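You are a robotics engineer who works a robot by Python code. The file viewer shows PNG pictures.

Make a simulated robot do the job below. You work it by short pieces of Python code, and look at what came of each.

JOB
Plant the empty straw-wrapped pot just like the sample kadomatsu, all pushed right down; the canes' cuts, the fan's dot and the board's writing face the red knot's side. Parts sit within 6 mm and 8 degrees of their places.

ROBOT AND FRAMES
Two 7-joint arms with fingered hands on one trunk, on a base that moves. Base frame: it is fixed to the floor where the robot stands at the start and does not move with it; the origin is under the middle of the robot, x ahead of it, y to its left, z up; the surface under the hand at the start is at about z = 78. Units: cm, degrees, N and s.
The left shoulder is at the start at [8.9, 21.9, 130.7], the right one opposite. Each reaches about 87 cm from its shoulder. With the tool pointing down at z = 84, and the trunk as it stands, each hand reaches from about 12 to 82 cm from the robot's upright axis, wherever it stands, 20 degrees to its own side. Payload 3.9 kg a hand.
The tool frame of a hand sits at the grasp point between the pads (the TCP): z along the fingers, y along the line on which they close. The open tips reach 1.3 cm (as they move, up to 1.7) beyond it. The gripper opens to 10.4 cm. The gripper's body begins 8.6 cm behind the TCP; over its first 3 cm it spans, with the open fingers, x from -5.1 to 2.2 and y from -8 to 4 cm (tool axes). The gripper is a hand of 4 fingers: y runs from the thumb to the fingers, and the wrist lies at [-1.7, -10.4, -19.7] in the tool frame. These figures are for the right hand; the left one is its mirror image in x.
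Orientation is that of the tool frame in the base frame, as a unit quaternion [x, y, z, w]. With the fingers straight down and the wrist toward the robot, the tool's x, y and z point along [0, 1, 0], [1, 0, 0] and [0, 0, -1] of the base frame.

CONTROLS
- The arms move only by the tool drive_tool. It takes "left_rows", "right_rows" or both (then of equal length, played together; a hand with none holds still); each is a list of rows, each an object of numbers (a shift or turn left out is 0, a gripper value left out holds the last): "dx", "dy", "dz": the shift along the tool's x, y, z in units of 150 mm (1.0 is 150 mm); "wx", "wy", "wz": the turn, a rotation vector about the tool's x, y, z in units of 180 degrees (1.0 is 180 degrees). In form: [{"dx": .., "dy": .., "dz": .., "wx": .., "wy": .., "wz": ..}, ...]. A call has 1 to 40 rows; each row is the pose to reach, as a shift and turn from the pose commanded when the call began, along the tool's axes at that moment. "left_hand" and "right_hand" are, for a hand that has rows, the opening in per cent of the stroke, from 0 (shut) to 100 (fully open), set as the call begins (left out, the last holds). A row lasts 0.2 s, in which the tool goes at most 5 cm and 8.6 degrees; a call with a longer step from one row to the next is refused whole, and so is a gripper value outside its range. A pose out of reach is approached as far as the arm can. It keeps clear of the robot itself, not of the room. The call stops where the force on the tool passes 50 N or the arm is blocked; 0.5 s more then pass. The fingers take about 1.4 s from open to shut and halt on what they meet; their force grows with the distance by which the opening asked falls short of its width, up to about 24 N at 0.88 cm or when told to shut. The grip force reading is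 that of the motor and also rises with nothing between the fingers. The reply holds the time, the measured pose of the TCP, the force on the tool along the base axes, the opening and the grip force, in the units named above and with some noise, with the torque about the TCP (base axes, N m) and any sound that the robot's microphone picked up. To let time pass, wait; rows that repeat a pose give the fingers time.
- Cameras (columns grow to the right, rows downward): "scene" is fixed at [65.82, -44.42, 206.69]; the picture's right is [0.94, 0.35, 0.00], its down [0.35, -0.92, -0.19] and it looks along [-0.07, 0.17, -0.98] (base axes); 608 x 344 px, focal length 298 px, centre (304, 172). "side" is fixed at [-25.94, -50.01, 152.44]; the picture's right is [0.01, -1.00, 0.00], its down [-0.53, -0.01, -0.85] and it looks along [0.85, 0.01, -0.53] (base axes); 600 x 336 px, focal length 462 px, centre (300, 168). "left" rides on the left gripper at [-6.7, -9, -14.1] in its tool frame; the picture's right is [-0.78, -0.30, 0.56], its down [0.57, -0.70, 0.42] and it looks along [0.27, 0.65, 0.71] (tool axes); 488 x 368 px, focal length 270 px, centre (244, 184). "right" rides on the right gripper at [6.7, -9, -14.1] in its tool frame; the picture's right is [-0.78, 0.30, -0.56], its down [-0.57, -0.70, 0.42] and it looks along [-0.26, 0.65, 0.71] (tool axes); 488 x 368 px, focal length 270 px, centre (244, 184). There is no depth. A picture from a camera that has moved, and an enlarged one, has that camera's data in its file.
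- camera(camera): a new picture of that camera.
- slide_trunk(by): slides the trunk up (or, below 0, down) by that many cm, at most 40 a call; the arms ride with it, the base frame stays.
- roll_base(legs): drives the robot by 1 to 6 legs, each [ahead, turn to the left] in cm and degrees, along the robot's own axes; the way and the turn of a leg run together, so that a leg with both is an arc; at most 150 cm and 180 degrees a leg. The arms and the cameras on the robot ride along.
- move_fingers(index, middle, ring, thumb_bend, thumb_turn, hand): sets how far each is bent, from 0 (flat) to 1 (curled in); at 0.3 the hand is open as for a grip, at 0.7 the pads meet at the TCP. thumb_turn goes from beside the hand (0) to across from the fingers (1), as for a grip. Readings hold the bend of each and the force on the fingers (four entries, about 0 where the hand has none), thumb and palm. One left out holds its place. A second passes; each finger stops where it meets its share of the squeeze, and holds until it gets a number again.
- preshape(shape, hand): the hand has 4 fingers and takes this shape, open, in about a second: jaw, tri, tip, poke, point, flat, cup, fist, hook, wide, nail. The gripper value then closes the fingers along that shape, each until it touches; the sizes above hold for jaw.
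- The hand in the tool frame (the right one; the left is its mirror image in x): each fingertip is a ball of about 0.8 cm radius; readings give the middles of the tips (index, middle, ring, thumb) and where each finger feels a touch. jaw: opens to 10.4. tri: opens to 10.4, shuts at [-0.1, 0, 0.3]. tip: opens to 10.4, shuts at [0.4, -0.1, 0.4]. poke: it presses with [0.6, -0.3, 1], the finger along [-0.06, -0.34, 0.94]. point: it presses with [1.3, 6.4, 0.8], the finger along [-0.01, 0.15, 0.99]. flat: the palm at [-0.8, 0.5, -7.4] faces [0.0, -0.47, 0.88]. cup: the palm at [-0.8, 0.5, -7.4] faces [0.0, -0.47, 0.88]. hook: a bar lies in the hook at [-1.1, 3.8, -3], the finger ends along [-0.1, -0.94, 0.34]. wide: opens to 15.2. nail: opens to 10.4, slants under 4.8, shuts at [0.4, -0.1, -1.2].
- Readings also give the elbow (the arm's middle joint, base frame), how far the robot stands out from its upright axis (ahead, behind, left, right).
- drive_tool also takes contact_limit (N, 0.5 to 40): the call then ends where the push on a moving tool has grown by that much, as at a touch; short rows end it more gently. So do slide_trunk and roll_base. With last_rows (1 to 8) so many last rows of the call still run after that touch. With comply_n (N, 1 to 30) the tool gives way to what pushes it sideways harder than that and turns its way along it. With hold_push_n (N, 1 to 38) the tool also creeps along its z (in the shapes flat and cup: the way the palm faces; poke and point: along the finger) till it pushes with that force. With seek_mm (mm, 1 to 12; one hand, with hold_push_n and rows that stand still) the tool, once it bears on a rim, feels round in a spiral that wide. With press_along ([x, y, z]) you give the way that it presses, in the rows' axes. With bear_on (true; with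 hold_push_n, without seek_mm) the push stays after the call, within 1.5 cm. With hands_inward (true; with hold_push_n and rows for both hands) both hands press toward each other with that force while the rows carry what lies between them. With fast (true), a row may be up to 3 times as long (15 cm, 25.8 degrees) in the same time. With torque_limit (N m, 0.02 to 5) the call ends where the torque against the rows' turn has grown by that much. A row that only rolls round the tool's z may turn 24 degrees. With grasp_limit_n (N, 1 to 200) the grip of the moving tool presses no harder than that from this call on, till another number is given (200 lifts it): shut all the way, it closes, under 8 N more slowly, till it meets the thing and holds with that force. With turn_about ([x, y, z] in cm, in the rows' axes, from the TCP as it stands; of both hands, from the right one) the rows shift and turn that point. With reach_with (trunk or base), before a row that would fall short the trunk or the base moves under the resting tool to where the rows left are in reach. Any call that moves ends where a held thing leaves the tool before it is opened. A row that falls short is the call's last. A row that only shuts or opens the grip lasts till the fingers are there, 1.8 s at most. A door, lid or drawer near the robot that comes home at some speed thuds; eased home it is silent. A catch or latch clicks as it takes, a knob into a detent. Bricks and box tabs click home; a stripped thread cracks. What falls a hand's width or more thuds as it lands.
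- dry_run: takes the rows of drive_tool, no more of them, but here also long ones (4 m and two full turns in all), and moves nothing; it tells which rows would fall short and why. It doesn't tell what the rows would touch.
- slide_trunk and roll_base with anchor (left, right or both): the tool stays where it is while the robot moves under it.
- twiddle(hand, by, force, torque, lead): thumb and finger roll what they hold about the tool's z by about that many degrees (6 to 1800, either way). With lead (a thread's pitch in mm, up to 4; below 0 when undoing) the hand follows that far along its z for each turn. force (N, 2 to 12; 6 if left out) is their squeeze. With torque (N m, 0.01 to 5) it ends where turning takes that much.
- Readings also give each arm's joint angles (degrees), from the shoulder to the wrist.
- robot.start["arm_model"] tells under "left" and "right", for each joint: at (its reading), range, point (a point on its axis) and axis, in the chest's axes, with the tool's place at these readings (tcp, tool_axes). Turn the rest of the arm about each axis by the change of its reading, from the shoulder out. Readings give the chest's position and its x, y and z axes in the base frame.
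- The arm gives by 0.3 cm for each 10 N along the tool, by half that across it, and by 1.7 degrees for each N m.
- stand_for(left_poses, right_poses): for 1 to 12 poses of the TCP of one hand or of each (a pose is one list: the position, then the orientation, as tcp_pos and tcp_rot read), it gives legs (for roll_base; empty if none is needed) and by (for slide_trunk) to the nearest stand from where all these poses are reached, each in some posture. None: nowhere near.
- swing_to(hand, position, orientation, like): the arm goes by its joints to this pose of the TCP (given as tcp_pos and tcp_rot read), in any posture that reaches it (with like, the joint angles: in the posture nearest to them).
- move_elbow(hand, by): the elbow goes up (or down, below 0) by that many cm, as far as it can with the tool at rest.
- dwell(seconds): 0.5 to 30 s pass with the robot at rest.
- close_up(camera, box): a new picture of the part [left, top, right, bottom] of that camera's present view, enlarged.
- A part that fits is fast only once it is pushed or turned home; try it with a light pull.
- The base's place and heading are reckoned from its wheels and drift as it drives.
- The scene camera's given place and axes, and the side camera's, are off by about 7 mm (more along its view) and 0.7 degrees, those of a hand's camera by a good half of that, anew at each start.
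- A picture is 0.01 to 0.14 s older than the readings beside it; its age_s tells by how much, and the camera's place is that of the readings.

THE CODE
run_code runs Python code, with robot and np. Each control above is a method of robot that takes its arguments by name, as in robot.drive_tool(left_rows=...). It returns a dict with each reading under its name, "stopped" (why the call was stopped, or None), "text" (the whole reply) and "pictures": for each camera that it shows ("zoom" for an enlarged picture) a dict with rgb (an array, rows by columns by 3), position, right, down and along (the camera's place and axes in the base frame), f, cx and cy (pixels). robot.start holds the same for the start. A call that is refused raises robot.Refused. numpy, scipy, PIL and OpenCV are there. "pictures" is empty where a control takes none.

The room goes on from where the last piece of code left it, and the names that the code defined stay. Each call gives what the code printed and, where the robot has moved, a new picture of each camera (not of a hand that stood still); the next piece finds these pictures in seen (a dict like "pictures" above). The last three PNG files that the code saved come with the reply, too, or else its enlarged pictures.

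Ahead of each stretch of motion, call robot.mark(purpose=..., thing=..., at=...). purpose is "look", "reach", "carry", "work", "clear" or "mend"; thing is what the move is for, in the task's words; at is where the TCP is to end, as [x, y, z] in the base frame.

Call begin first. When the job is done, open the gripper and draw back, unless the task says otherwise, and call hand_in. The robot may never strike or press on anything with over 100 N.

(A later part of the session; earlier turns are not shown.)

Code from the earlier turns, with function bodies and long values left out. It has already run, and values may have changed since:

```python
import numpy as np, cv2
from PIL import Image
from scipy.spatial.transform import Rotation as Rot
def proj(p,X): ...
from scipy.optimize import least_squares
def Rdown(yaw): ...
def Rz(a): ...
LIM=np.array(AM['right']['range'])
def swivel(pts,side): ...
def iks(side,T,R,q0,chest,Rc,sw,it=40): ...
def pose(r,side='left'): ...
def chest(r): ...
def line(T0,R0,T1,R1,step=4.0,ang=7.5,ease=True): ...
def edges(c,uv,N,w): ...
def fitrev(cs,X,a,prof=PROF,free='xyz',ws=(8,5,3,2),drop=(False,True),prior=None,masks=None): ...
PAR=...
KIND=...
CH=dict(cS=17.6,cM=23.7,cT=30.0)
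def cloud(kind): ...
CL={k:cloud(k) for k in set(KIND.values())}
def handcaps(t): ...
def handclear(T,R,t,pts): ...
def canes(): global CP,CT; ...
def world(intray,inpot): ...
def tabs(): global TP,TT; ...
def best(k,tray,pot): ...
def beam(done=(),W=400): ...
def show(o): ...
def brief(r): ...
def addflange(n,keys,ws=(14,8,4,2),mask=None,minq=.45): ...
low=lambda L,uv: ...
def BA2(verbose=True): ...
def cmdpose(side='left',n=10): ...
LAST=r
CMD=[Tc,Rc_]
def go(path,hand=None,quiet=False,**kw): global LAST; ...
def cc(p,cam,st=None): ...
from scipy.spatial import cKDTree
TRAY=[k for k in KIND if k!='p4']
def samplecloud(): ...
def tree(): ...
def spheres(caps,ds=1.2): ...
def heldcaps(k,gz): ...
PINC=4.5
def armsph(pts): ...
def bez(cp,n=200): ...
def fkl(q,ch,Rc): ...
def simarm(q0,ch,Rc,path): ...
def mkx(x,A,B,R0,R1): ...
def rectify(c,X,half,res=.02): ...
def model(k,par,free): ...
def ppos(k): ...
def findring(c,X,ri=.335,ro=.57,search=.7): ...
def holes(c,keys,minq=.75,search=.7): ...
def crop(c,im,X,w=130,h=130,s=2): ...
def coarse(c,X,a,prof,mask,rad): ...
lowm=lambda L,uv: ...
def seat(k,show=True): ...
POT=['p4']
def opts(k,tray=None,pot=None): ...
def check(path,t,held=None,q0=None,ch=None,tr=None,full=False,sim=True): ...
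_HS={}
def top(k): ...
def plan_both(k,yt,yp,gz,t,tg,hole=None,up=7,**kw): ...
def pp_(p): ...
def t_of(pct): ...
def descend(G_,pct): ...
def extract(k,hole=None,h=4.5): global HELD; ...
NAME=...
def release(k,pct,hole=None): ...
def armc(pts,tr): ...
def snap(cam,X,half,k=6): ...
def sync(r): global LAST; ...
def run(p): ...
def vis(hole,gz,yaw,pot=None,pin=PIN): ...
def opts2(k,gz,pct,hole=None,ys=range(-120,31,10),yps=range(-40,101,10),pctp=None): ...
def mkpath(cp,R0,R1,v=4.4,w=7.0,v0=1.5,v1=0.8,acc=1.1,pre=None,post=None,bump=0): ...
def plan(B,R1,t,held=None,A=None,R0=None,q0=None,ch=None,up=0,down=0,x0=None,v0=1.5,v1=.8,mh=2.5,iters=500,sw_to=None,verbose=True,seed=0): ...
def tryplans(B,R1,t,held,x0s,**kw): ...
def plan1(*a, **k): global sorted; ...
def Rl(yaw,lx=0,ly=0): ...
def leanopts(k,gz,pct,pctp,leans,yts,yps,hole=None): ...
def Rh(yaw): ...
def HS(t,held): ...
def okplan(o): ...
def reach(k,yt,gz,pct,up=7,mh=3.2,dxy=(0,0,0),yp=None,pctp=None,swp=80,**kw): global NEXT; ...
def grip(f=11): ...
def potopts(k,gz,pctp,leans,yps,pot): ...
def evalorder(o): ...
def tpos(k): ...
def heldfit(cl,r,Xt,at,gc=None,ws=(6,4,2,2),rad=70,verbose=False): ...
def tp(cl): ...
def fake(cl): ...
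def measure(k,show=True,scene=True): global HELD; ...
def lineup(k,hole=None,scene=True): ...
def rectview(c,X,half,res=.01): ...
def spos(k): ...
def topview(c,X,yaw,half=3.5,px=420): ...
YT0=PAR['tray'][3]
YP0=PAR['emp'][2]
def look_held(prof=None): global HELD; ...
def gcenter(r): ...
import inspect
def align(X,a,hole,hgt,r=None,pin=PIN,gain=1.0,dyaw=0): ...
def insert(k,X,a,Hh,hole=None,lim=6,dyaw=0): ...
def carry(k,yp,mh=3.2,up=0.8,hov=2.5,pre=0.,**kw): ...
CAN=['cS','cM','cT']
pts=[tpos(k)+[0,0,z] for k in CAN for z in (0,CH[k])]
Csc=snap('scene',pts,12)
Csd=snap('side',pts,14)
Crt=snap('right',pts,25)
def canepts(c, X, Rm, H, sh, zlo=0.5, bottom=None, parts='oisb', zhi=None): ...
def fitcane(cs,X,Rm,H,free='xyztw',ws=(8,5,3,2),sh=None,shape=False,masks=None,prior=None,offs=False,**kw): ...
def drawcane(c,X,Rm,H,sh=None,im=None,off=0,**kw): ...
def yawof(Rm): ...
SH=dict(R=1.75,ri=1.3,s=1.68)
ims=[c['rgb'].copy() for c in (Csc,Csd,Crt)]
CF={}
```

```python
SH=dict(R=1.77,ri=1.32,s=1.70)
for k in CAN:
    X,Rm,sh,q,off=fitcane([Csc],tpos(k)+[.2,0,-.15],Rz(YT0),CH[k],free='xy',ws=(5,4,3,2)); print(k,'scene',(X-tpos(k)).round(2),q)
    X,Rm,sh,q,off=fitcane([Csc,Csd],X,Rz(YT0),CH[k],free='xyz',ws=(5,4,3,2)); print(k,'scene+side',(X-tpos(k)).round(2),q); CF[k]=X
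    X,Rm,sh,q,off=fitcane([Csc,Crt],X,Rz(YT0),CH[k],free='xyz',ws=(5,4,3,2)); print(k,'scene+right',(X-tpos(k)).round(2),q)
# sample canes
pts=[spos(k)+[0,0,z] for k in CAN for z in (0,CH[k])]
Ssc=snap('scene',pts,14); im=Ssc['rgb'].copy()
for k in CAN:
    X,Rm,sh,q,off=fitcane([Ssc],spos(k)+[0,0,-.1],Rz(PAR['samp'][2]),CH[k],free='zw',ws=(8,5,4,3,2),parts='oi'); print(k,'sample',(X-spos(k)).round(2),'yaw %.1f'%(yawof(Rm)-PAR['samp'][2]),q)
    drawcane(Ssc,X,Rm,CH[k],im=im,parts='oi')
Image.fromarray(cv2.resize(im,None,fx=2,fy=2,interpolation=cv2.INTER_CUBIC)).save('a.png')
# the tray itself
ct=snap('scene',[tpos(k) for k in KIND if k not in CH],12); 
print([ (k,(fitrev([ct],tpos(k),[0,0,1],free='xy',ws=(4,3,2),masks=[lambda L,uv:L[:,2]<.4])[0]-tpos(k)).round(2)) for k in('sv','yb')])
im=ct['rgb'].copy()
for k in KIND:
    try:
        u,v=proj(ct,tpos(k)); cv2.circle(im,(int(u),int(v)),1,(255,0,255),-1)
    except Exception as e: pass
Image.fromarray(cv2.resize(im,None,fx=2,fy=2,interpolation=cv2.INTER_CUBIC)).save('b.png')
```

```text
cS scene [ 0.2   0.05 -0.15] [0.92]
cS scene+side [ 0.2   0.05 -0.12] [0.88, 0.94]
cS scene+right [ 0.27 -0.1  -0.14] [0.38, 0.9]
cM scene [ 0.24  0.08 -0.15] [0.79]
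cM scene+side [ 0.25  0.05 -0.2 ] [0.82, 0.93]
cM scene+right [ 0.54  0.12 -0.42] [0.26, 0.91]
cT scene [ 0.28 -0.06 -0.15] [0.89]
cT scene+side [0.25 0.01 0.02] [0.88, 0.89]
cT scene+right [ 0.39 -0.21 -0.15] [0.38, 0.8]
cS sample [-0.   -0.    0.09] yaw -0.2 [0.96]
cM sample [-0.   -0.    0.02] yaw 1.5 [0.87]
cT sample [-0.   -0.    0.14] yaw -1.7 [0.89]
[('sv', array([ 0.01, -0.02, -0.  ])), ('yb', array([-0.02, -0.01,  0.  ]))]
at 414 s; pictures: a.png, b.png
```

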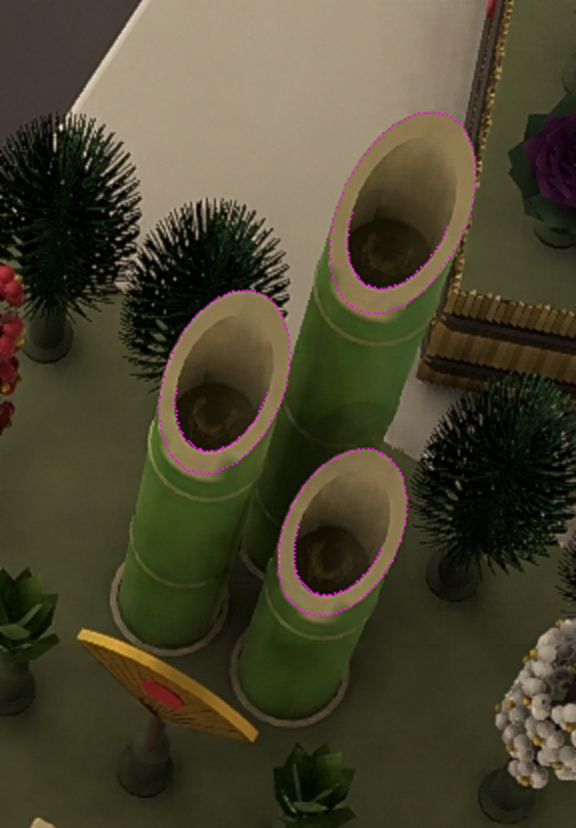

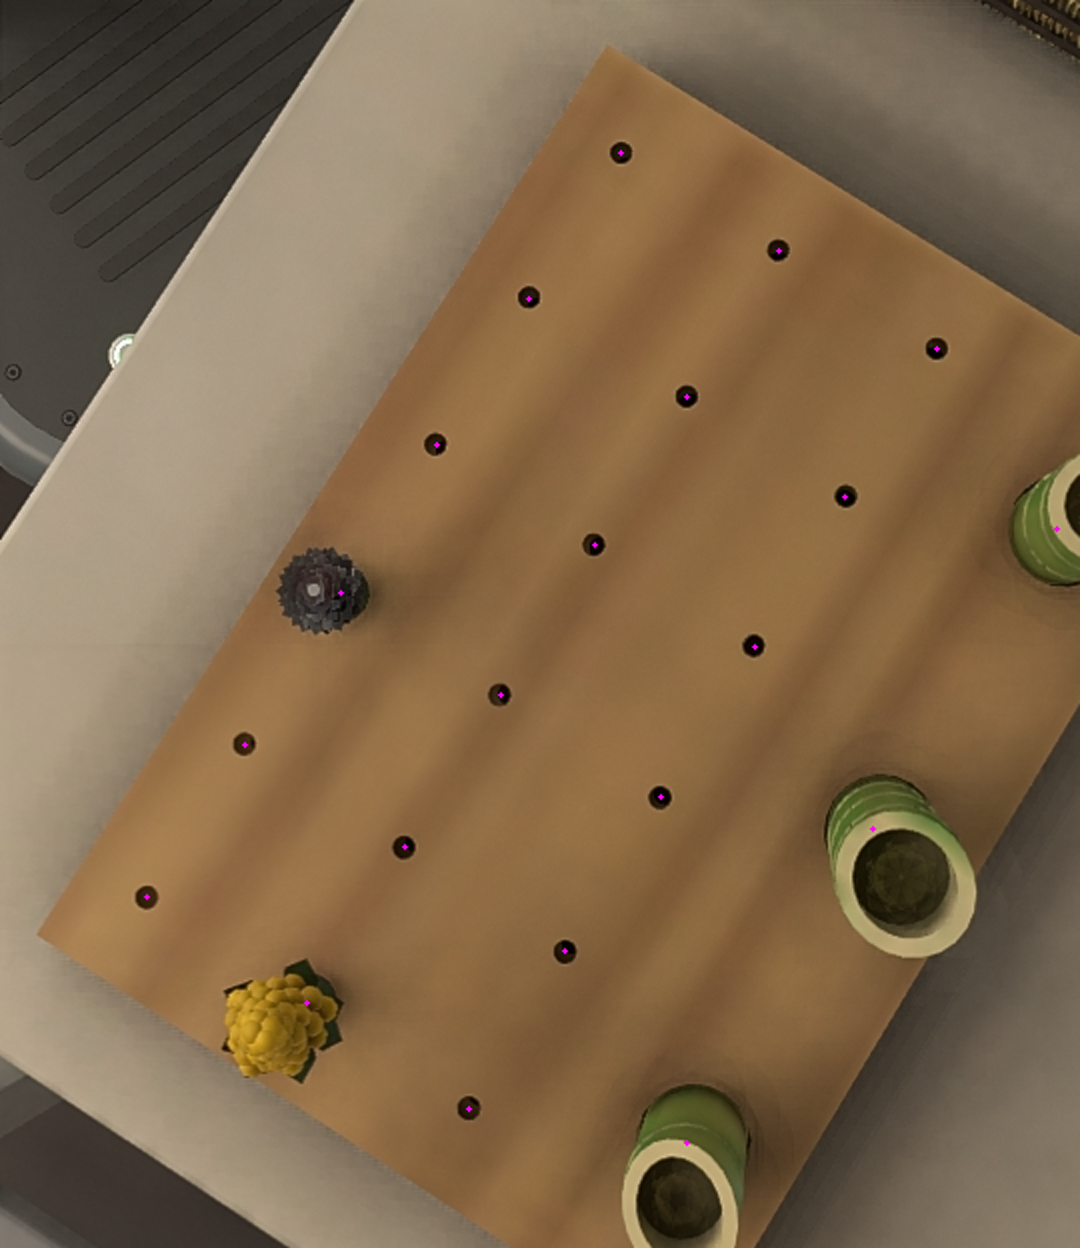

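```python
DZ={}
for k in CAN:
    DZ[k]=CF[k][2]-CT[k][2]; CT[k]=np.array([CF[k][0],CF[k][1],CT[k][2]])
    th=np.linspace(0,2*np.pi,28,endpoint=False); P=[]
    for t in th:
        zt=CH[k]-1.7*1.77*(1-np.cos(t))
        for z in np.arange(zt,0,-.5): P.append([1.8*np.cos(t),1.8*np.sin(t),z])
    CL[KIND[k]]=np.array(P)
print(DZ,CT)
DY=YP0-YT0
GZ={k:CH[k]+DZ[k]-6.2 for k in CAN}; print(GZ)
pot=list(POT); tr_=list(TRAY)
for k in CAN:
    print(k)
    for y in range(-100,81,10):
        d={j:min(handclear(ppos(k)+[0,0,GZ[k]+h],Rdown(y+DY),t_of(46),world([],[j])) for h in(0,2,5,8)) for j in pot}
        s=sorted(d.items(),key=lambda v:v[1])[:3]
        wt=world([j for j in tr_ if j!=k],[]); ht=min(handclear(tpos(k)+[0,0,GZ[k]+h],Rdown(y),t_of(52),wt) for h in(0,2,5,8))
        own=handclear(tpos(k)+[0,0,GZ[k]],Rdown(y),t_of(52),world([k],[]))
        print('  tray %d: %.1f own %.1f | pot %.0f:'%(y,ht,own,y+DY),' '.join('%s %.1f'%v for v in s))
    pot.append(k); tr_.remove(k)
```

```text
{'cS': np.float64(-0.12317830900192916), 'cM': np.float64(-0.19893910922414193), 'cT': np.float64(0.023650672401061)} {'cS': array([ 70.16, -59.36,  82.85]), 'cM': array([ 74.11, -35.7 ,  82.85]), 'cT': array([ 72.09, -47.53,  82.85])}
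{'cS': np.float64(11.276821690998073), 'cM': np.float64(17.301060890775858), 'cT': np.float64(23.82365067240106)}
cS
  tray -100: -2.9 own 0.4 | pot -80: p3 0.2 wp 1.3 l2 2.9
  tray -90: -2.7 own 0.4 | pot -70: p3 -0.1 wp 1.8 p4 3.0
  tray -80: -1.9 own 0.4 | pot -60: p3 -0.1 wp 2.1 p4 2.8
  tray -70: -0.8 own 0.4 | pot -50: p3 -0.3 wp 2.2 p4 3.0
  tray -60: 0.3 own 0.4 | pot -40: p3 -0.6 wp 2.4 fan 2.5
  tray -50: 1.4 own 0.4 | pot -30: p3 -0.7 fan 2.1 wp 2.8
  tray -40: 2.5 own 0.4 | pot -20: p3 -0.5 fan 1.8 wp 3.3
  tray -30: 3.6 own 0.4 | pot -10: p3 -0.1 fan 1.6 l2 3.1
  tray -20: 4.5 own 0.4 | pot -0: p3 -0.0 fan 1.5 l2 2.6
  tray -10: 4.9 own 0.4 | pot 10: p3 -0.0 fan 1.5 l2 2.2
  tray 0: 5.3 own 0.4 | pot 20: p3 0.3 fan 1.6 l2 1.8
  tray 10: 5.1 own 0.5 | pot 30: p3 0.7 l2 1.6 fan 1.8
  tray 20: 4.9 own 0.6 | pot 40: p3 1.3 l2 1.5 fan 2.1
  tray 30: 4.9 own 0.6 | pot 50: l2 1.6 p3 1.9 p2 2.3
  tray 40: 5.1 own 0.7 | pot 60: l2 1.9 p2 2.5 p3 2.5
  tray 50: 4.6 own 0.7 | pot 70: wp 2.2 l2 2.3 p2 2.8
  tray 60: 4.3 own 0.7 | pot 80: wp 1.8 l2 2.7 p2 3.1
  tray 70: 4.2 own 0.7 | pot 90: wp 1.5 fan 3.1 p2 3.2
  tray 80: 4.4 own 0.6 | pot 100: wp 1.4 p3 2.6 fan 2.9
cM
  tray -100: 4.4 own 0.4 | pot -80: cS -0.3 rp 3.2 p2 4.0
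  tray -90: 4.8 own 0.4 | pot -70: cS -0.1 rp 3.2 p2 4.5
  tray -80: 5.4 own 0.4 | pot -60: cS 0.3 rp 3.4 p3 4.4
  tray -70: 5.5 own 0.4 | pot -50: cS -0.1 rp 3.7 p2 4.3
  tray -60: 5.7 own 0.4 | pot -40: cS -0.2 p2 3.8 rp 4.1
  tray -50: 6.1 own 0.4 | pot -30: cS 0.2 p2 3.3 rp 4.6
  tray -40: 6.5 own 0.4 | pot -20: cS 0.7 p2 2.8 p3 4.7
  tray -30: 6.9 own 0.4 | pot -10: cS 1.3 p2 2.4 p3 4.8
  tray -20: 7.3 own 0.4 | pot -0: cS 1.9 p2 2.2 p3 5.1
  tray -10: 7.1 own 0.4 | pot 10: p2 2.0 cS 2.4 fan 5.4
  tray 0: 6.7 own 0.4 | pot 20: p2 1.9 cS 3.0 rp 5.2
  tray 10: 6.4 own 0.5 | pot 30: p2 2.0 cS 3.5 rp 4.7
  tray 20: 5.2 own 0.6 | pot 40: p2 2.1 cS 3.1 rp 4.2
  tray 30: 3.5 own 0.6 | pot 50: p2 2.0 cS 2.7 rp 3.7
  tray 40: 1.8 own 0.7 | pot 60: p2 2.0 cS 2.3 rp 3.3
  tray 50: 0.6 own 0.7 | pot 70: cS 1.8 p2 2.1 rp 3.1
  tray 60: 0.8 own 0.7 | pot 80: cS 1.4 p2 2.4 rp 2.9
  tray 70: 1.6 own 0.7 | pot 90: cS 0.9 p2 2.7 rp 2.9
  tray 80: 1.6 own 0.6 | pot 100: cS 0.5 rp 3.0 p2 3.1
cT
  tray -100: 20.3 own 0.4 | pot -80: cM 1.8 cS 5.3 p3 7.1
  tray -90: 20.6 own 0.4 | pot -70: cM 1.2 cS 5.5 p3 7.2
  tray -80: 20.9 own 0.4 | pot -60: cM 0.7 cS 5.7 p3 7.2
  tray -70: 21.4 own 0.4 | pot -50: cM 0.2 cS 6.0 p3 7.2
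  tray -60: 21.8 own 0.4 | pot -40: cM -0.3 cS 6.2 p3 7.2
  tray -50: 22.3 own 0.4 | pot -30: cM -0.7 cS 6.5 p3 7.3
  tray -40: 22.5 own 0.4 | pot -20: cM -0.7 cS 6.2 p3 7.4
  tray -30: 22.0 own 0.4 | pot -10: cM -0.3 cS 6.0 p3 7.6
  tray -20: 21.6 own 0.4 | pot -0: cM 0.1 cS 5.8 p3 7.8
  tray -10: 21.1 own 0.4 | pot 10: cM 0.5 cS 5.6 p2 8.0
  tray 0: 20.8 own 0.5 | pot 20: cM 1.0 cS 5.4 p2 7.8
  tray 10: 20.5 own 0.5 | pot 30: cM 1.5 cS 5.3 p2 7.5
  tray 20: 20.2 own 0.6 | pot 40: cM 2.0 cS 5.2 p2 7.3
  tray 30: 20.1 own 0.7 | pot 50: cM 2.4 cS 5.1 p2 7.2
  tray 40: 20.1 own 0.7 | pot 60: cM 2.6 cS 5.1 p2 7.1
  tray 50: 20.1 own 0.7 | pot 70: cM 2.5 cS 5.2 p2 7.1
  tray 60: 20.3 own 0.7 | pot 80: cM 2.0 cS 5.3 p2 7.2
  tray 70: 20.5 own 0.8 | pot 90: cM 1.4 cS 5.5 p2 7.2
  tray 80: 20.9 own 0.7 | pot 100: cM 0.8 cS 5.7 p2 7.2
at 414 s; pictures: none, as the robot has not moved
```

```python
ch,Rc=chest(LAST); tr=tree()
def armopt(T,R,sws=(30,45,60,75),seeds=([24,3,-83,80,-11,-93,109],[10,20,-66,90,-16,-60,63])):
    out=[]
    for sw in sws:
        best_=None
        for s in seeds:
            q,e,pts=iks('left',T,R,s,ch,Rc,sw); mg=np.minimum(q-LIM[:,0],LIM[:,1]-q)
            if best_ is None or e<best_[0]-.05: best_=(e,q,mg,armc(pts,tr),swivel(pts,'left'))
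        out.append('sw%d e%.1f m%d(j%d) a%.0f el%.0f j6 %.0f'%(best_[4],best_[0],best_[2].min(),best_[2].argmin()+1,best_[3],best_[1][3],best_[1][5]))
    return ' | '.join(out)
print(LIM)
for k in CAN:
  for y in (0,10,20,30):
    for h in (0,8):
        print(k,y,h,armopt(tpos(k)+[0,0,GZ[k]+h],Rdown(y)))
```

```text
[[ -66.  170.]
 [ -23.  147.]
 [-147.  147.]
 [   2.  144.]
 [-164.  164.]
 [-115.  115.]
 [-172.  172.]]
cS 0 0 sw29 e0.0 m14(j2) a10 el38 j6 -69 | sw45 e0.0 m17(j2) a10 el41 j6 -69 | sw59 e0.0 m20(j2) a10 el44 j6 -69 | sw75 e0.0 m21(j2) a10 el46 j6 -67
cS 0 8 sw29 e0.0 m20(j2) a13 el60 j6 -83 | sw44 e0.0 m25(j2) a13 el63 j6 -84 | sw59 e0.0 m29(j2) a13 el65 j6 -83 | sw74 e0.0 m32(j2) a13 el68 j6 -80
cS 10 0 sw29 e0.0 m9(j2) a11 el28 j6 -71 | sw45 e0.0 m12(j2) a11 el32 j6 -71 | sw59 e0.0 m13(j2) a11 el34 j6 -71 | sw74 e0.0 m14(j2) a11 el37 j6 -69
cS 10 8 sw29 e0.0 m17(j2) a14 el54 j6 -88 | sw44 e0.0 m22(j2) a13 el57 j6 -88 | sw59 e0.0 m25(j2) a13 el60 j6 -87 | sw74 e0.0 m27(j2) a13 el62 j6 -84
cS 20 0 sw29 e0.4 m0(j2) a12 el21 j6 -64 | sw44 e0.4 m0(j2) a12 el21 j6 -64 | sw59 e0.4 m0(j2) a12 el21 j6 -64 | sw75 e0.4 m0(j2) a12 el21 j6 -64
cS 20 8 sw29 e0.0 m13(j2) a14 el46 j6 -91 | sw44 e0.0 m18(j2) a14 el50 j6 -91 | sw59 e0.0 m21(j2) a14 el53 j6 -90 | sw75 e0.0 m23(j2) a14 el55 j6 -87
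cS 30 0 sw88 e2.8 m9(j2) a12 el32 j6 -76 | sw74 e5.2 m11(j2) a11 el33 j6 -81 | sw-56 e3.4 m-7(j2) a13 el2 j6 -68 | sw-34 e6.5 m0(j2) a14 el16 j6 -69
cS 30 8 sw29 e0.0 m10(j2) a15 el37 j6 -92 | sw44 e0.0 m13(j2) a14 el40 j6 -92 | sw60 e0.0 m15(j2) a14 el43 j6 -91 | sw74 e0.0 m17(j2) a15 el46 j6 -89
cM 0 0 sw30 e0.0 m35(j6) a8 el101 j6 -79 | sw45 e0.0 m34(j6) a5 el103 j6 -81 | sw59 e0.0 m34(j6) a5 el105 j6 -81 | sw74 e0.0 m36(j6) a9 el107 j6 -79
cM 0 8 sw30 e0.0 m24(j6) a7 el113 j6 -91 | sw45 e0.0 m23(j6) a5 el116 j6 -91 | sw59 e0.0 m24(j6) a6 el118 j6 -90 | sw74 e0.0 m24(j4) a11 el120 j6 -87
cM 10 0 sw30 e0.0 m28(j6) a7 el99 j6 -86 | sw45 e0.0 m27(j6) a5 el101 j6 -88 | sw60 e0.0 m27(j6) a6 el104 j6 -87 | sw74 e0.0 m29(j6) a9 el106 j6 -85
cM 10 8 sw30 e0.0 m17(j6) a7 el111 j6 -97 | sw45 e0.0 m16(j6) a5 el113 j6 -98 | sw59 e0.0 m17(j6) a7 el116 j6 -97 | sw75 e0.0 m21(j6) a12 el118 j6 -94
cM 20 0 sw30 e0.0 m22(j6) a7 el96 j6 -93 | sw45 e0.0 m20(j6) a5 el99 j6 -94 | sw60 e0.0 m21(j6) a6 el101 j6 -94 | sw74 e0.0 m24(j6) a10 el104 j6 -91
cM 20 8 sw30 e0.0 m10(j6) a7 el108 j6 -104 | sw45 e0.0 m9(j6) a5 el111 j6 -105 | sw59 e0.0 m11(j6) a7 el114 j6 -104 | sw75 e0.0 m15(j6) a12 el116 j6 -100
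cM 30 0 sw30 e0.0 m15(j6) a8 el93 j6 -99 | sw45 e0.0 m14(j6) a6 el96 j6 -100 | sw60 e0.0 m15(j6) a7 el99 j6 -99 | sw74 e0.0 m19(j6) a9 el101 j6 -96
cM 30 8 sw30 e0.0 m4(j6) a7 el105 j6 -110 | sw45 e0.0 m3(j6) a6 el108 j6 -111 | sw59 e0.0 m5(j6) a8 el111 j6 -109 | sw75 e0.0 m10(j6) a13 el113 j6 -105
cT 0 0 sw30 e0.0 m21(j6) a10 el94 j6 -93 | sw45 e0.0 m20(j6) a10 el97 j6 -94 | sw60 e0.0 m22(j6) a12 el100 j6 -93 | sw74 e0.0 m25(j6) a14 el102 j6 -89
cT 0 8 sw29 e0.0 m10(j6) a11 el103 j6 -104 | sw45 e0.0 m10(j6) a11 el106 j6 -104 | sw60 e0.0 m12(j6) a13 el109 j6 -102 | sw75 e0.0 m17(j6) a18 el111 j6 -97
cT 10 0 sw30 e0.0 m15(j6) a11 el91 j6 -99 | sw45 e0.0 m15(j6) a11 el94 j6 -100 | sw60 e0.0 m16(j6) a13 el96 j6 -98 | sw74 e0.0 m20(j6) a14 el99 j6 -95
cT 10 8 sw29 e0.0 m5(j6) a12 el100 j6 -110 | sw45 e0.0 m4(j6) a12 el103 j6 -110 | sw60 e0.0 m7(j6) a15 el106 j6 -108 | sw75 e0.0 m12(j6) a19 el108 j6 -103
cT 20 0 sw30 e0.0 m10(j6) a13 el87 j6 -105 | sw45 e0.0 m9(j6) a13 el90 j6 -105 | sw60 e0.0 m11(j6) a13 el93 j6 -104 | sw74 e0.0 m15(j6) a14 el95 j6 -99
cT 20 8 sw29 e0.0 m0(j6) a14 el96 j6 -115 | sw45 e0.0 m0(j6) a14 el99 j6 -116 | sw59 e0.0 m1(j6) a16 el102 j6 -113 | sw75 e0.0 m7(j6) a20 el105 j6 -108
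cT 30 0 sw30 e0.0 m5(j6) a13 el83 j6 -110 | sw45 e0.0 m5(j6) a13 el86 j6 -110 | sw59 e0.0 m7(j6) a13 el89 j6 -108 | sw75 e0.0 m11(j6) a13 el92 j6 -103
cT 30 8 sw29 e0.0 m-5(j6) a16 el92 j6 -120 | sw44 e0.0 m-5(j6) a16 el95 j6 -120 | sw59 e0.0 m-2(j6) a18 el98 j6 -117 | sw74 e0.0 m3(j6) a19 el101 j6 -112
at 414 s; pictures: none, as the robot has not moved
```

```python
def ownclear(k,gz,R,t):
    caps=handcaps(t); caps=[c for i,c in enumerate(caps) if i not in(0,3,9)]  # leave out the tip links
    hp,hr=spheres(caps); W=tpos(k)+[0,0,gz]+hp@R.T; d=cKDTree(world([k],[])).query(W)[0]-hr; return d.min(),hp[d.argmin()].round(1)
k='cS'
wp_=world([],POT)
for lx,ly in [(0,0),(0,-5),(0,-10),(-4,0),(-4,-5),(0,-15)]:
  for y in (10,15,20,25):
    R=Rl(y,lx,ly); gz=GZ[k]
    d={j:min(handclear(ppos(k)+[0,0,gz+h],Rl(y+DY,lx,ly),t_of(45),world([],[j])) for h in(0,2,5,8)) for j in POT}; s=sorted(d.items(),key=lambda v:v[1])[:2]
    print((lx,ly),y,'own %.1f %s'%ownclear(k,gz,R,2.55),'| pot',' '.join('%s %.1f'%v for v in s),'|',armopt(tpos(k)+[0,0,gz],R,(50,)),'|',armopt(ppos(k)+[0,0,gz],Rl(y+DY,lx,ly),(75,),([-41,31,30,88,50,-34,-1],)))
```

```text
(0, 0) 10 own 0.5 [-1.   3.  -0.9] | pot p3 0.7 l2 1.6 | sw49 e0.0 m12(j2) a11 el33 j6 -71 | sw75 e0.0 m28(j1) a14 el85 j6 -35
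(0, 0) 15 own 0.5 [-1.   3.  -0.9] | pot p3 1.0 l2 1.6 | sw50 e0.0 m8(j2) a11 el26 j6 -69 | sw74 e0.0 m28(j1) a13 el85 j6 -38
(0, 0) 20 own 0.5 [ 0.  -3.1 -1.8] | pot p3 1.3 l2 1.6 | sw50 e0.4 m0(j2) a12 el21 j6 -64 | sw75 e0.0 m29(j1) a13 el85 j6 -41
(0, 0) 25 own 0.4 [ 0.  -3.1 -1.8] | pot l2 1.6 p3 1.6 | sw34 e3.7 m-5(j2) a13 el-2 j6 -66 | sw75 e0.0 m29(j1) a12 el85 j6 -44
(0, -5) 10 own 0.3 [-1.6  2.9 -6.2] | pot p3 0.9 l2 1.6 | sw49 e0.0 m17(j2) a10 el41 j6 -71 | sw75 e0.0 m27(j1) a15 el84 j6 -32
(0, -5) 15 own 0.3 [-1.6  2.9 -6.2] | pot p3 1.2 l2 1.6 | sw49 e0.0 m15(j2) a10 el37 j6 -72 | sw75 e0.0 m28(j1) a14 el84 j6 -34
(0, -5) 20 own 0.3 [-1.6  2.9 -6.2] | pot p3 1.5 l2 1.6 | sw49 e0.0 m11(j2) a11 el31 j6 -72 | sw74 e0.0 m28(j1) a14 el85 j6 -36
(0, -5) 25 own 0.3 [-1.6  2.9 -6.2] | pot l2 1.6 p3 1.8 | sw50 e0.0 m5(j2) a12 el23 j6 -69 | sw75 e0.0 m28(j1) a13 el85 j6 -39
(0, -10) 10 own 0.2 [-1.6  2.9 -6.2] | pot p3 1.0 l2 1.6 | sw49 e0.0 m21(j2) a9 el48 j6 -70 | sw75 e0.0 m27(j1) a15 el83 j6 -29
(0, -10) 15 own 0.2 [-1.6  2.9 -6.2] | pot p3 1.3 l2 1.6 | sw49 e0.0 m19(j2) a10 el44 j6 -72 | sw75 e0.0 m27(j1) a15 el84 j6 -30
(0, -10) 20 own 0.2 [-1.6  2.9 -6.2] | pot p3 1.6 l2 1.6 | sw49 e0.0 m16(j2) a10 el40 j6 -73 | sw75 e0.0 m27(j1) a15 el84 j6 -32
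(0, -10) 25 own 0.2 [-1.6  2.9 -6.2] | pot l2 1.6 p3 1.8 | sw49 e0.0 m13(j2) a11 el34 j6 -74 | sw75 e0.0 m27(j1) a14 el85 j6 -34
(-4, 0) 10 own 0.2 [-1.6  2.9 -6.2] | pot p3 0.8 l2 1.6 | sw50 e0.0 m10(j2) a12 el29 j6 -71 | sw75 e0.0 m27(j1) a13 el85 j6 -31
(-4, 0) 15 own 0.2 [-1.6  2.9 -6.2] | pot p3 1.1 l2 1.5 | sw49 e0.0 m3(j2) a12 el22 j6 -66 | sw75 e0.0 m27(j1) a13 el85 j6 -35
(-4, 0) 20 own 0.2 [-1.6  2.9 -6.2] | pot p3 1.3 l2 1.5 | sw14 e5.9 m-8(j2) a14 el2 j6 -63 | sw75 e0.0 m28(j1) a12 el85 j6 -38
(-4, 0) 25 own 0.2 [-1.6  2.9 -6.2] | pot l2 1.6 p3 1.6 | sw14 e8.0 m-6(j2) a13 el1 j6 -68 | sw74 e0.0 m29(j1) a11 el85 j6 -42
(-4, -5) 10 own -0.1 [-1.6  2.9 -6.2] | pot p3 0.9 l2 1.6 | sw50 e0.0 m15(j2) a11 el39 j6 -72 | sw75 e0.0 m26(j1) a14 el84 j6 -27
(-4, -5) 15 own -0.1 [-1.6  2.9 -6.2] | pot p3 1.2 l2 1.5 | sw49 e0.0 m12(j2) a11 el33 j6 -73 | sw75 e0.0 m27(j1) a14 el84 j6 -30
(-4, -5) 20 own -0.0 [-1.6  2.9 -6.2] | pot p3 1.5 l2 1.5 | sw50 e0.0 m7(j2) a12 el25 j6 -71 | sw75 e0.0 m27(j1) a13 el85 j6 -33
(-4, -5) 25 own -0.0 [-1.6  2.9 -6.2] | pot l2 1.6 p3 1.8 | sw49 e1.7 m-6(j2) a13 el0 j6 -65 | sw74 e0.0 m27(j1) a12 el85 j6 -37
(0, -15) 10 own 0.2 [-1.6  2.9 -6.2] | pot p3 1.1 l2 1.6 | sw49 e0.0 m25(j2) a9 el52 j6 -68 | sw74 e0.0 m27(j1) a15 el82 j6 -27
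(0, -15) 15 own 0.2 [-1.6  2.9 -6.2] | pot p3 1.3 l2 1.6 | sw49 e0.0 m22(j2) a10 el49 j6 -70 | sw75 e0.0 m27(j1) a15 el83 j6 -27
(0, -15) 20 own 0.2 [-1.6  2.9 -6.2] | pot p3 1.5 l2 1.6 | sw49 e0.0 m20(j2) a10 el45 j6 -72 | sw75 e0.0 m26(j1) a15 el84 j6 -28
(0, -15) 25 own 0.3 [-1.6  2.9 -6.2] | pot l2 1.6 p3 1.8 | sw49 e0.0 m17(j2) a11 el41 j6 -74 | sw75 e0.0 m26(j1) a15 el84 j6 -29
at 414 s; pictures: none, as the robot has not moved
```

```python
_HS.clear()
LEAN=(0,-5); k='cS'; gz=round(CH[k]+DZ[k]-6.05,2); yt=15
G_=tpos(k)+[0,0,gz]
p,o=plan(G_,Rh(yt),round(t_of(52),1),up=6,down=CH[k]-gz+2.9,mh=3.2,sw_to=55); pp_(p); print(o['hand'].round(1))
TRAY.remove(k)
try:
    p2,o2=plan(ppos(k)+[0,0,gz],Rh(yt+DY),2.7,(k,gz),A=G_,R0=Rh(yt),q0=o['q'],up=PINC+2,down=PINC+2.5,mh=3.2,sw_to=80); pp_(p2)
    print(o2['Q'].round()[::3],o2['hand'].round(1))
finally: TRAY.append(k)
print({j:round(top(j),1) for j in POT})
```

```text
plan cost 37.9 n=30 hand 0.5 viol 0.0 arm 8.7 err 0.02 sw 42 sv 0.15 dq 13 margins [12. 14. 66. 10. 77.  9. 47.] q [ 48.  -9. -81.  36.  15. -73. 125.] x [  7.  13.  91.  -1. 132.  92. -30. 129.   0.]
(72,33,97) (72,33,100) (73,31,104) (74,29,107) (75,26,110) (77,22,112) (78,19,114) (79,15,116) (80,11,118) (81,7,119) (82,3,121) (83,-1,122) (84,-5,122) (84,-9,123) (84,-14,124) (84,-18,124) (84,-22,124) (83,-27,124) (82,-31,123) (81,-35,122) (80,-39,121) (79,-43,120) (77,-47,118) (76,-50,116) (74,-53,114) (72,-56,111) (71,-58,109) (70,-59,106) (70,-59,105) (70,-59,103)
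[1.  1.4 4.6 7.2 7.7 7.7 7.7 7.7 7.7 7.7 7.7 7.7 7.7 7.7 7.7 7.7 7.7 7.7 7.7 7.7 7.7 7.1 4.4 3.6 3.7 3.  3.7 4.4 3.5 2.4 1.  1.  0.5]
plan cost 37.9 n=31 hand 1.3 viol 0.0 arm 8.7 err 0.01 sw 72 sv 0.30 dq 13 margins [ 11.  18.  68.  19. 120.  11.  48.] q [-37.  41.  18.  85.  24. -35.  56.] x [ 17.  36.  98. -44. 127.  97.   8. 112.   0.]
(70,-59,96) (70,-59,99) (70,-59,103) (72,-58,107) (74,-56,111) (76,-54,113) (78,-51,115) (80,-47,117) (82,-44,118) (84,-40,119) (85,-36,120) (86,-32,120) (87,-28,121) (88,-23,122) (89,-19,122) (89,-15,122) (89,-11,123) (89,-6,123) (89,-2,124) (88,2,124) (87,6,124) (86,11,124) (85,15,124) (83,19,123) (82,22,121) (80,24,118) (80,25,114) (79,26,111) (79,26,108) (79,26,106) (79,26,105)
[[  48.   -5.  -79.   44.   14.  -78.  124.]
 [  50.    7.  -70.   71.   14.  -95.  118.]
 [  48.   24.  -60.   91.   17. -103.  111.]
 [  40.   41.  -50.  106.   20. -104.  105.]
 [  28.   58.  -38.  117.   26.  -99.  101.]
 [   6.   76.  -18.  124.   34.  -88.   98.]
 [ -30.   79.   16.  124.   40.  -76.   90.]
 [ -46.   65.   36.  121.   41.  -71.   73.]
 [ -54.   54.   43.  115.   44.  -61.   58.]
 [ -51.   47.   31.  104.   35.  -47.   56.]
 [ -45.   45.   25.   97.   30.  -42.   56.]
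 [ -37.   41.   18.   85.   24.  -35.   56.]] [4.2 4.2 4.3 4.  3.4 3.6 3.2 4.4 7.  6.9 7.4 7.7 7.7 7.7 7.7 7.7 7.7 7.7 7.7 7.7 7.7 7.7 5.9 4.4 3.3 2.  1.9 2.3 2.5 2.6 2.6 2.3 1.6 1.3]
{'p4': np.float64(15.8), 'wp': np.float64(15.8), 'p3': np.float64(15.8), 'p1': np.float64(15.8), 'b1': np.float64(10.5), 'rp': np.float64(15.8), 'p2': np.float64(15.8), 'b2': np.float64(10.5), 'g2': np.float64(7.2), 'l2': np.float64(11.1), 'pc': np.float64(6.3), 'board': np.float64(8.2), 'fan': np.float64(11.6), 'wc': np.float64(6.3), 'g1': np.float64(7.2), 'l1': np.float64(11.1)}
at 414 s; pictures: none, as the robot has not moved
```

```python
NEXT=o2['x']; print(NAME[k])
robot.mark(purpose='reach',thing=NAME[k]+' in the tray',at=G_.tolist())
run(p)
def lookc(k,X,Rm,**kw):
    T,R=pose(LAST); pts=[X-[0,0,5],X+[0,0,CH[k]],T+[0,0,6]]
    cr=snap('right',pts,30); cs_=snap('side',pts,22); cl=snap('left',[X-[0,0,5],X+[0,0,CH[k]-6]],45)
    def ft(c): 
        im=drawcane(c,X,Rm,CH[k],**kw); s=700/im.shape[0]; return cv2.resize(im,None,fx=s,fy=s,interpolation=cv2.INTER_AREA)[:699]
    Image.fromarray(np.hstack([ft(cr),ft(cs_),ft(cl)])).save('held.png'); return cr,cs_,cl
cr,cs_,cl=lookc(k,CF[k],Rz(YT0))
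```

```text
short cane
t420.6 stop: None | tcp [ 70.36 -59.36 103.44] yaw 14.7 z [ 0.03 -0.09 -1.  ] F [-0.8, 0.2, -0.3] M [-0.02, 0.01, 0.01] gap 4.13 grip 0.0 [0.0, 0.0, 0.1, 0.1, 0.0, 0.0]
    q [46.3, 0.8, -69.2, 61.9, 8.2, -90.1, 117.9] elbow [56.92, -24.39, 128.2] sw 43 clear 9.9 chest z 147.9
     ["left joints allow a turn about the tool's z of: [110.0, -20.0]"]
at 421 s; pictures: scene, left, side, held.png
```

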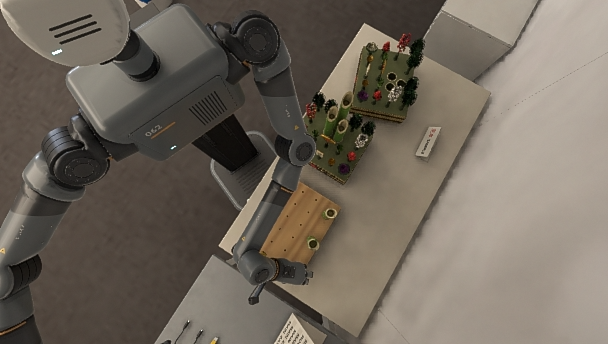

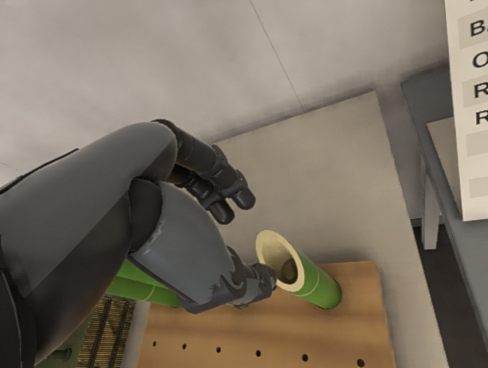

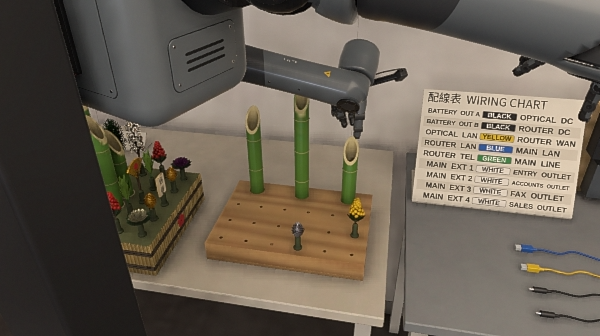

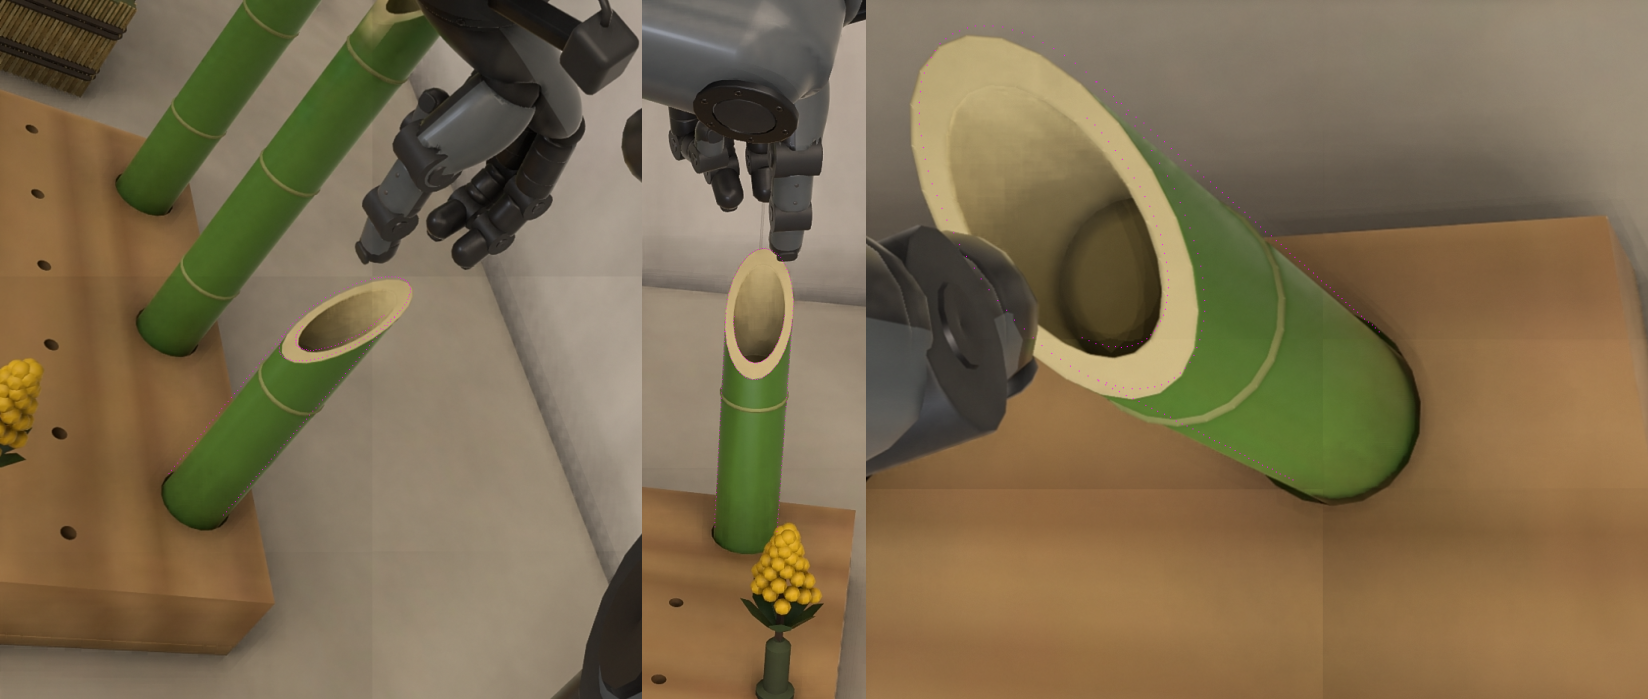

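```python
r=go(line(*CMD,G_,CMD[1],step=.5,ease=False),hand=52,contact_limit=4); assert r['stopped'] is None
grip(15)
T,R=pose(LAST); HC=[R.T@(CF[k]-T),R.T@Rz(YT0)]; print(HC[0])
cr,cs_,cl=lookc(k,CF[k],Rz(YT0))
```

```text
t424.7 stop: None | tcp [ 70.15 -59.37  94.29] yaw 14.7 z [ 0.02 -0.08 -1.  ] F [0.3, 0.7, -0.3] M [-0.01, 0.01, -0.01] gap 5.36 grip 0.3 [0.0, 0.1, 0.0, 0.0, 0.0, 0.0]
    q [55.4, -5.4, -96.6, 41.4, 31.5, -71.9, 131.6] elbow [55.4, -28.03, 130.65] sw 67 clear 6.6 chest z 148.0
     ["left joints allow a turn about the tool's z of: [130.0, 0.0]"]
t427.0 stop: None | tcp [ 70.13 -59.42  94.3 ] yaw 14.7 z [ 0.02 -0.09 -1.  ] F [-0.2, -0.2, -0.1] M [-0.01, 0.01, -0.03] gap 2.7 grip 13.8 [6.6, 4.4, 0.1, 0.0, 10.7, 0.1]
    q [55.5, -5.5, -96.6, 41.3, 31.5, -71.8, 131.6] elbow [55.55, -28.11, 130.65] sw 67 clear 6.6 chest z 148.0
     ["left joints allow a turn about the tool's z of: [130.0, 0.0]"]
  tips [[-0.95, 2.14, 0.37], [1.09, 2.15, 0.34], [2.98, -0.62, -6.21], [0.11, -2.41, 0.34]] touch [[-0.56, 1.6, 0.36], [0.94, 1.48, 0.38], None, [0.01, -1.87, 0.38]] (array([ 0.08, -0.02,  0.35]), np.float64(2.3918050508477884))
[ 1.09  0.03 11.52]
at 427 s; pictures: scene, left, side, held.png
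```

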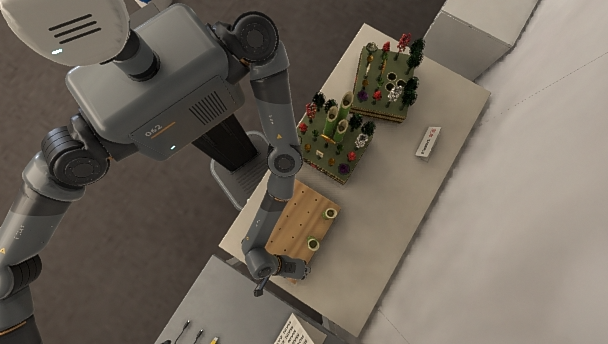

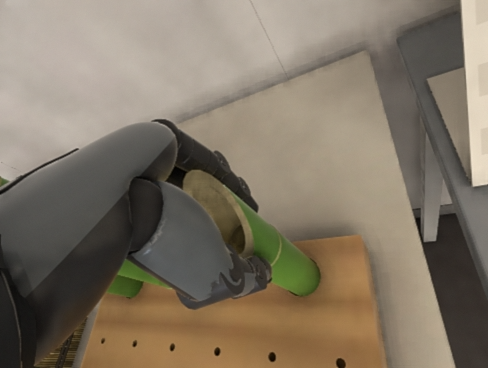

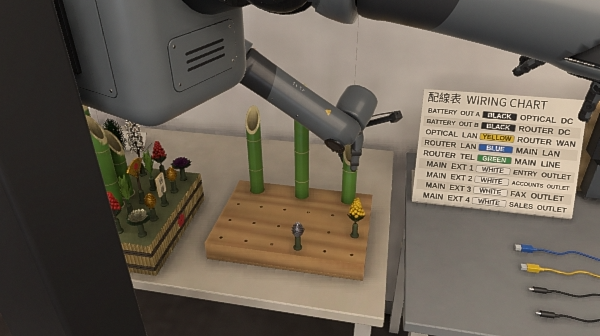

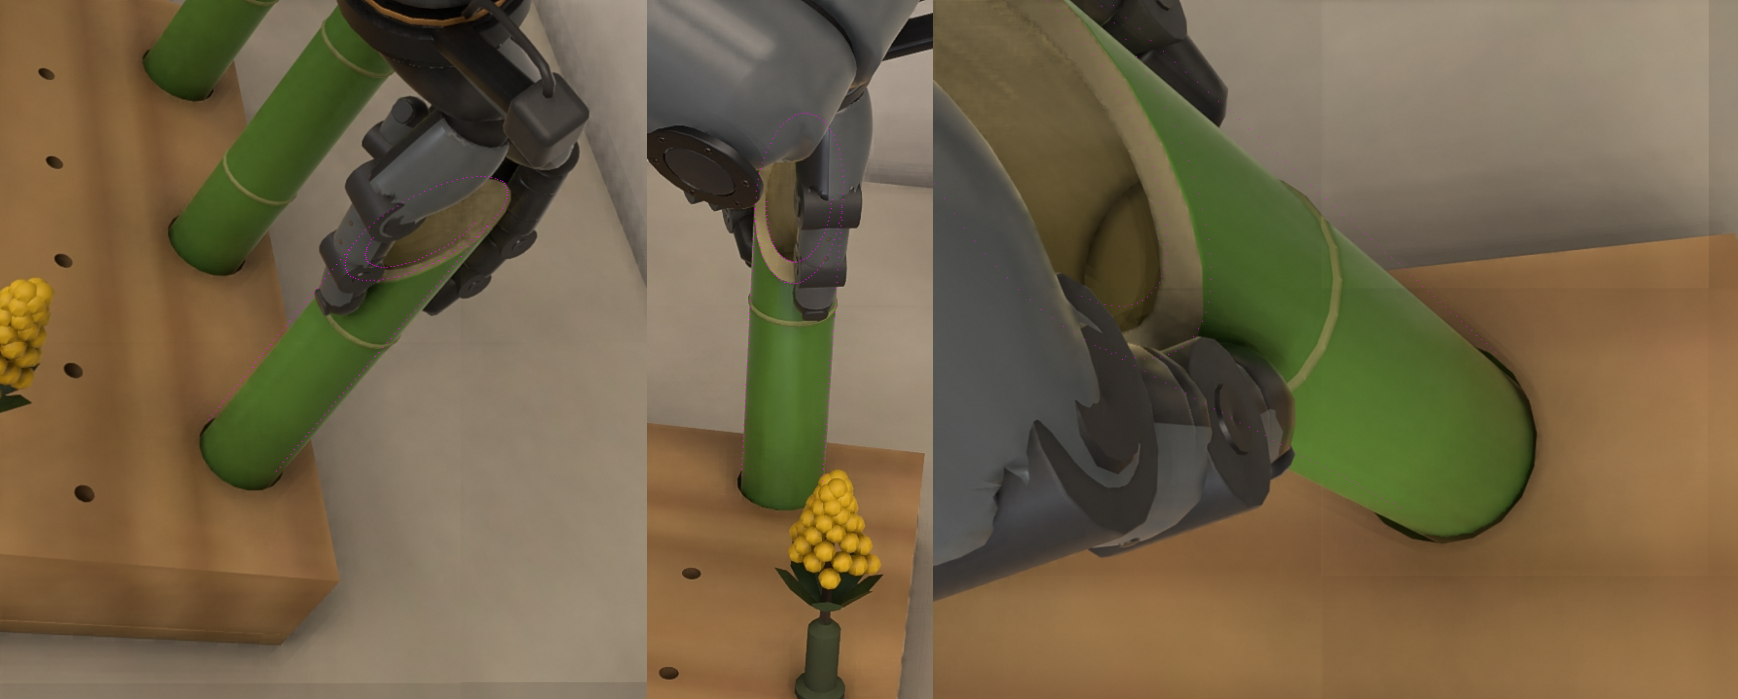

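```python
from matplotlib.path import Path as _P
```

```text
Traceback (most recent call last):
  File "code135", line 1, in <module>
    from matplotlib.path import Path as _P
ModuleNotFoundError: No module named 'matplotlib'
at 427 s; pictures: none, as the robot has not moved
```

```python
THUMB=np.array([(0,175),(150,112),(182,128),(182,172),(200,195),(220,218),(236,250),(262,252),(276,262),(276,290),(250,303),(190,316),(150,280),(90,368),(0,368)],np.float32)
def rawuv(c,W):
    d=W-c['position']; z=d@c['along']; return np.c_[244+270*(d@c['right'])/z,184+270*(d@c['down'])/z]
def notthumb(c,X,Rm):
    return lambda L,uv,K:np.array([cv2.pointPolygonTest(THUMB,(float(a),float(b)),False)<0 for a,b in rawuv(c,X+L@Rm.T)])
def leftfit(k,bottom=None,extra=(),ws=(20,14,8,5,3,2),fixz=True,parts='oisb'):
    T,R=pose(LAST); X0=T+R@HC[0]; Rm0=R@HC[1]
    cl=snap('left',[X0-Rm0[:,2]*5,X0+Rm0[:,2]*CH[k]]+list(extra),35); T,R=tp(cl); X0=T+R@HC[0]; Rm0=R@HC[1]; zt=HC[0][2]
    pri=(lambda X,Rm:np.tile(((R.T@(X-T))[2]-zt)/.1,100)) if fixz else None
    X,Rm,sh,q,off=fitcane([cl],X0,Rm0,CH[k],ws=ws,masks=[notthumb(cl,X0,Rm0)],prior=pri,bottom=bottom,zlo=.7 if bottom is None else bottom+.6,parts=parts)
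    h=[R.T@(X-T),R.T@Rm]; gp=h[0]+h[1][:,2]*(.35-h[0][2])/h[1][2,2]
    print('  left fit: origin',h[0],'at grip',gp[:2],'tilt',np.degrees(Rm[:2,2]).round(2),'yaw %.1f'%yawof(Rm),'q',q)
    return cl,X,Rm,h
def thick(c,X,Rm,k,**kw):
    im=c['rgb'].copy()
    for u,v in canepts(c,X,Rm,CH[k],SH,**kw)[1]: cv2.circle(im,(int(u),int(v)),1,(255,0,255),-1)
    return im
cl,X,Rm,h=leftfit(k); print(X-CF[k])
Image.fromarray(thick(cl,X,Rm,k)).save('held.png')
cl,X,Rm,h2=leftfit(k,fixz=False); print(X-CF[k])
```

```text
left fit: origin [ 0.97 -0.32 11.52] at grip [ 0.02 -0.28] tilt [-0.1   0.35] yaw -9.8 q [0.84]
[-0.36 -0.03  0.06]
  left fit: origin [ 0.98 -0.33 11.63] at grip [ 0.06 -0.18] tilt [0.37 0.68] yaw -10.4 q [0.8]
[-0.37 -0.03 -0.05]
at 427 s; pictures: held.png
```

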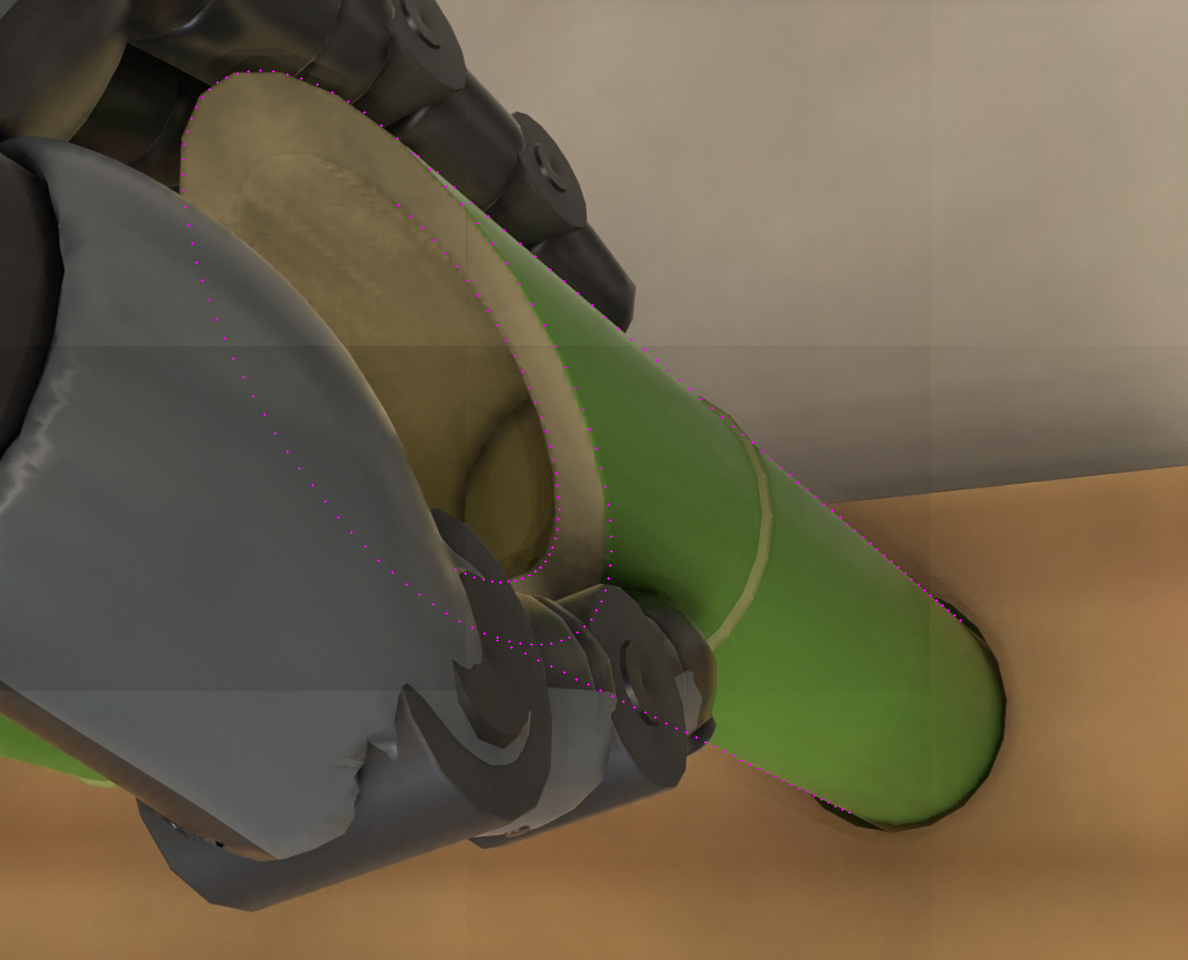

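```python
HC=h
robot.mark(purpose='carry',thing=NAME[k],at=(ppos(k)+[0,0,gz]).tolist())
r=go(line(*CMD,CMD[0]+[0,0,5.5],CMD[1],step=.5,ease=False),contact_limit=9)
T,R=pose(LAST); cr,cs_,cl=lookc(k,T+R@HC[0]+[.36,.03,0],R@HC[1],bottom=-4.0,zlo=-3.5)
```

```text
t429.7 stop: None | tcp [ 70.12 -59.49  99.82] yaw 14.7 z [ 0.02 -0.09 -1.  ] F [-0.3, 0.4, -1.0] M [0.03, 0.03, -0.01] gap 2.74 grip 14.6 [8.5, 5.7, 0.0, 0.0, 13.7, 0.0]
    q [62.2, 4.1, -95.9, 60.4, 35.8, -80.4, 134.6] elbow [60.11, -26.73, 133.7] sw 78 clear 8.4 chest z 147.9
     ["left joints allow a turn about the tool's z of: [150.0, -20.0]"]
at 430 s; pictures: scene, left, side, held.png
```

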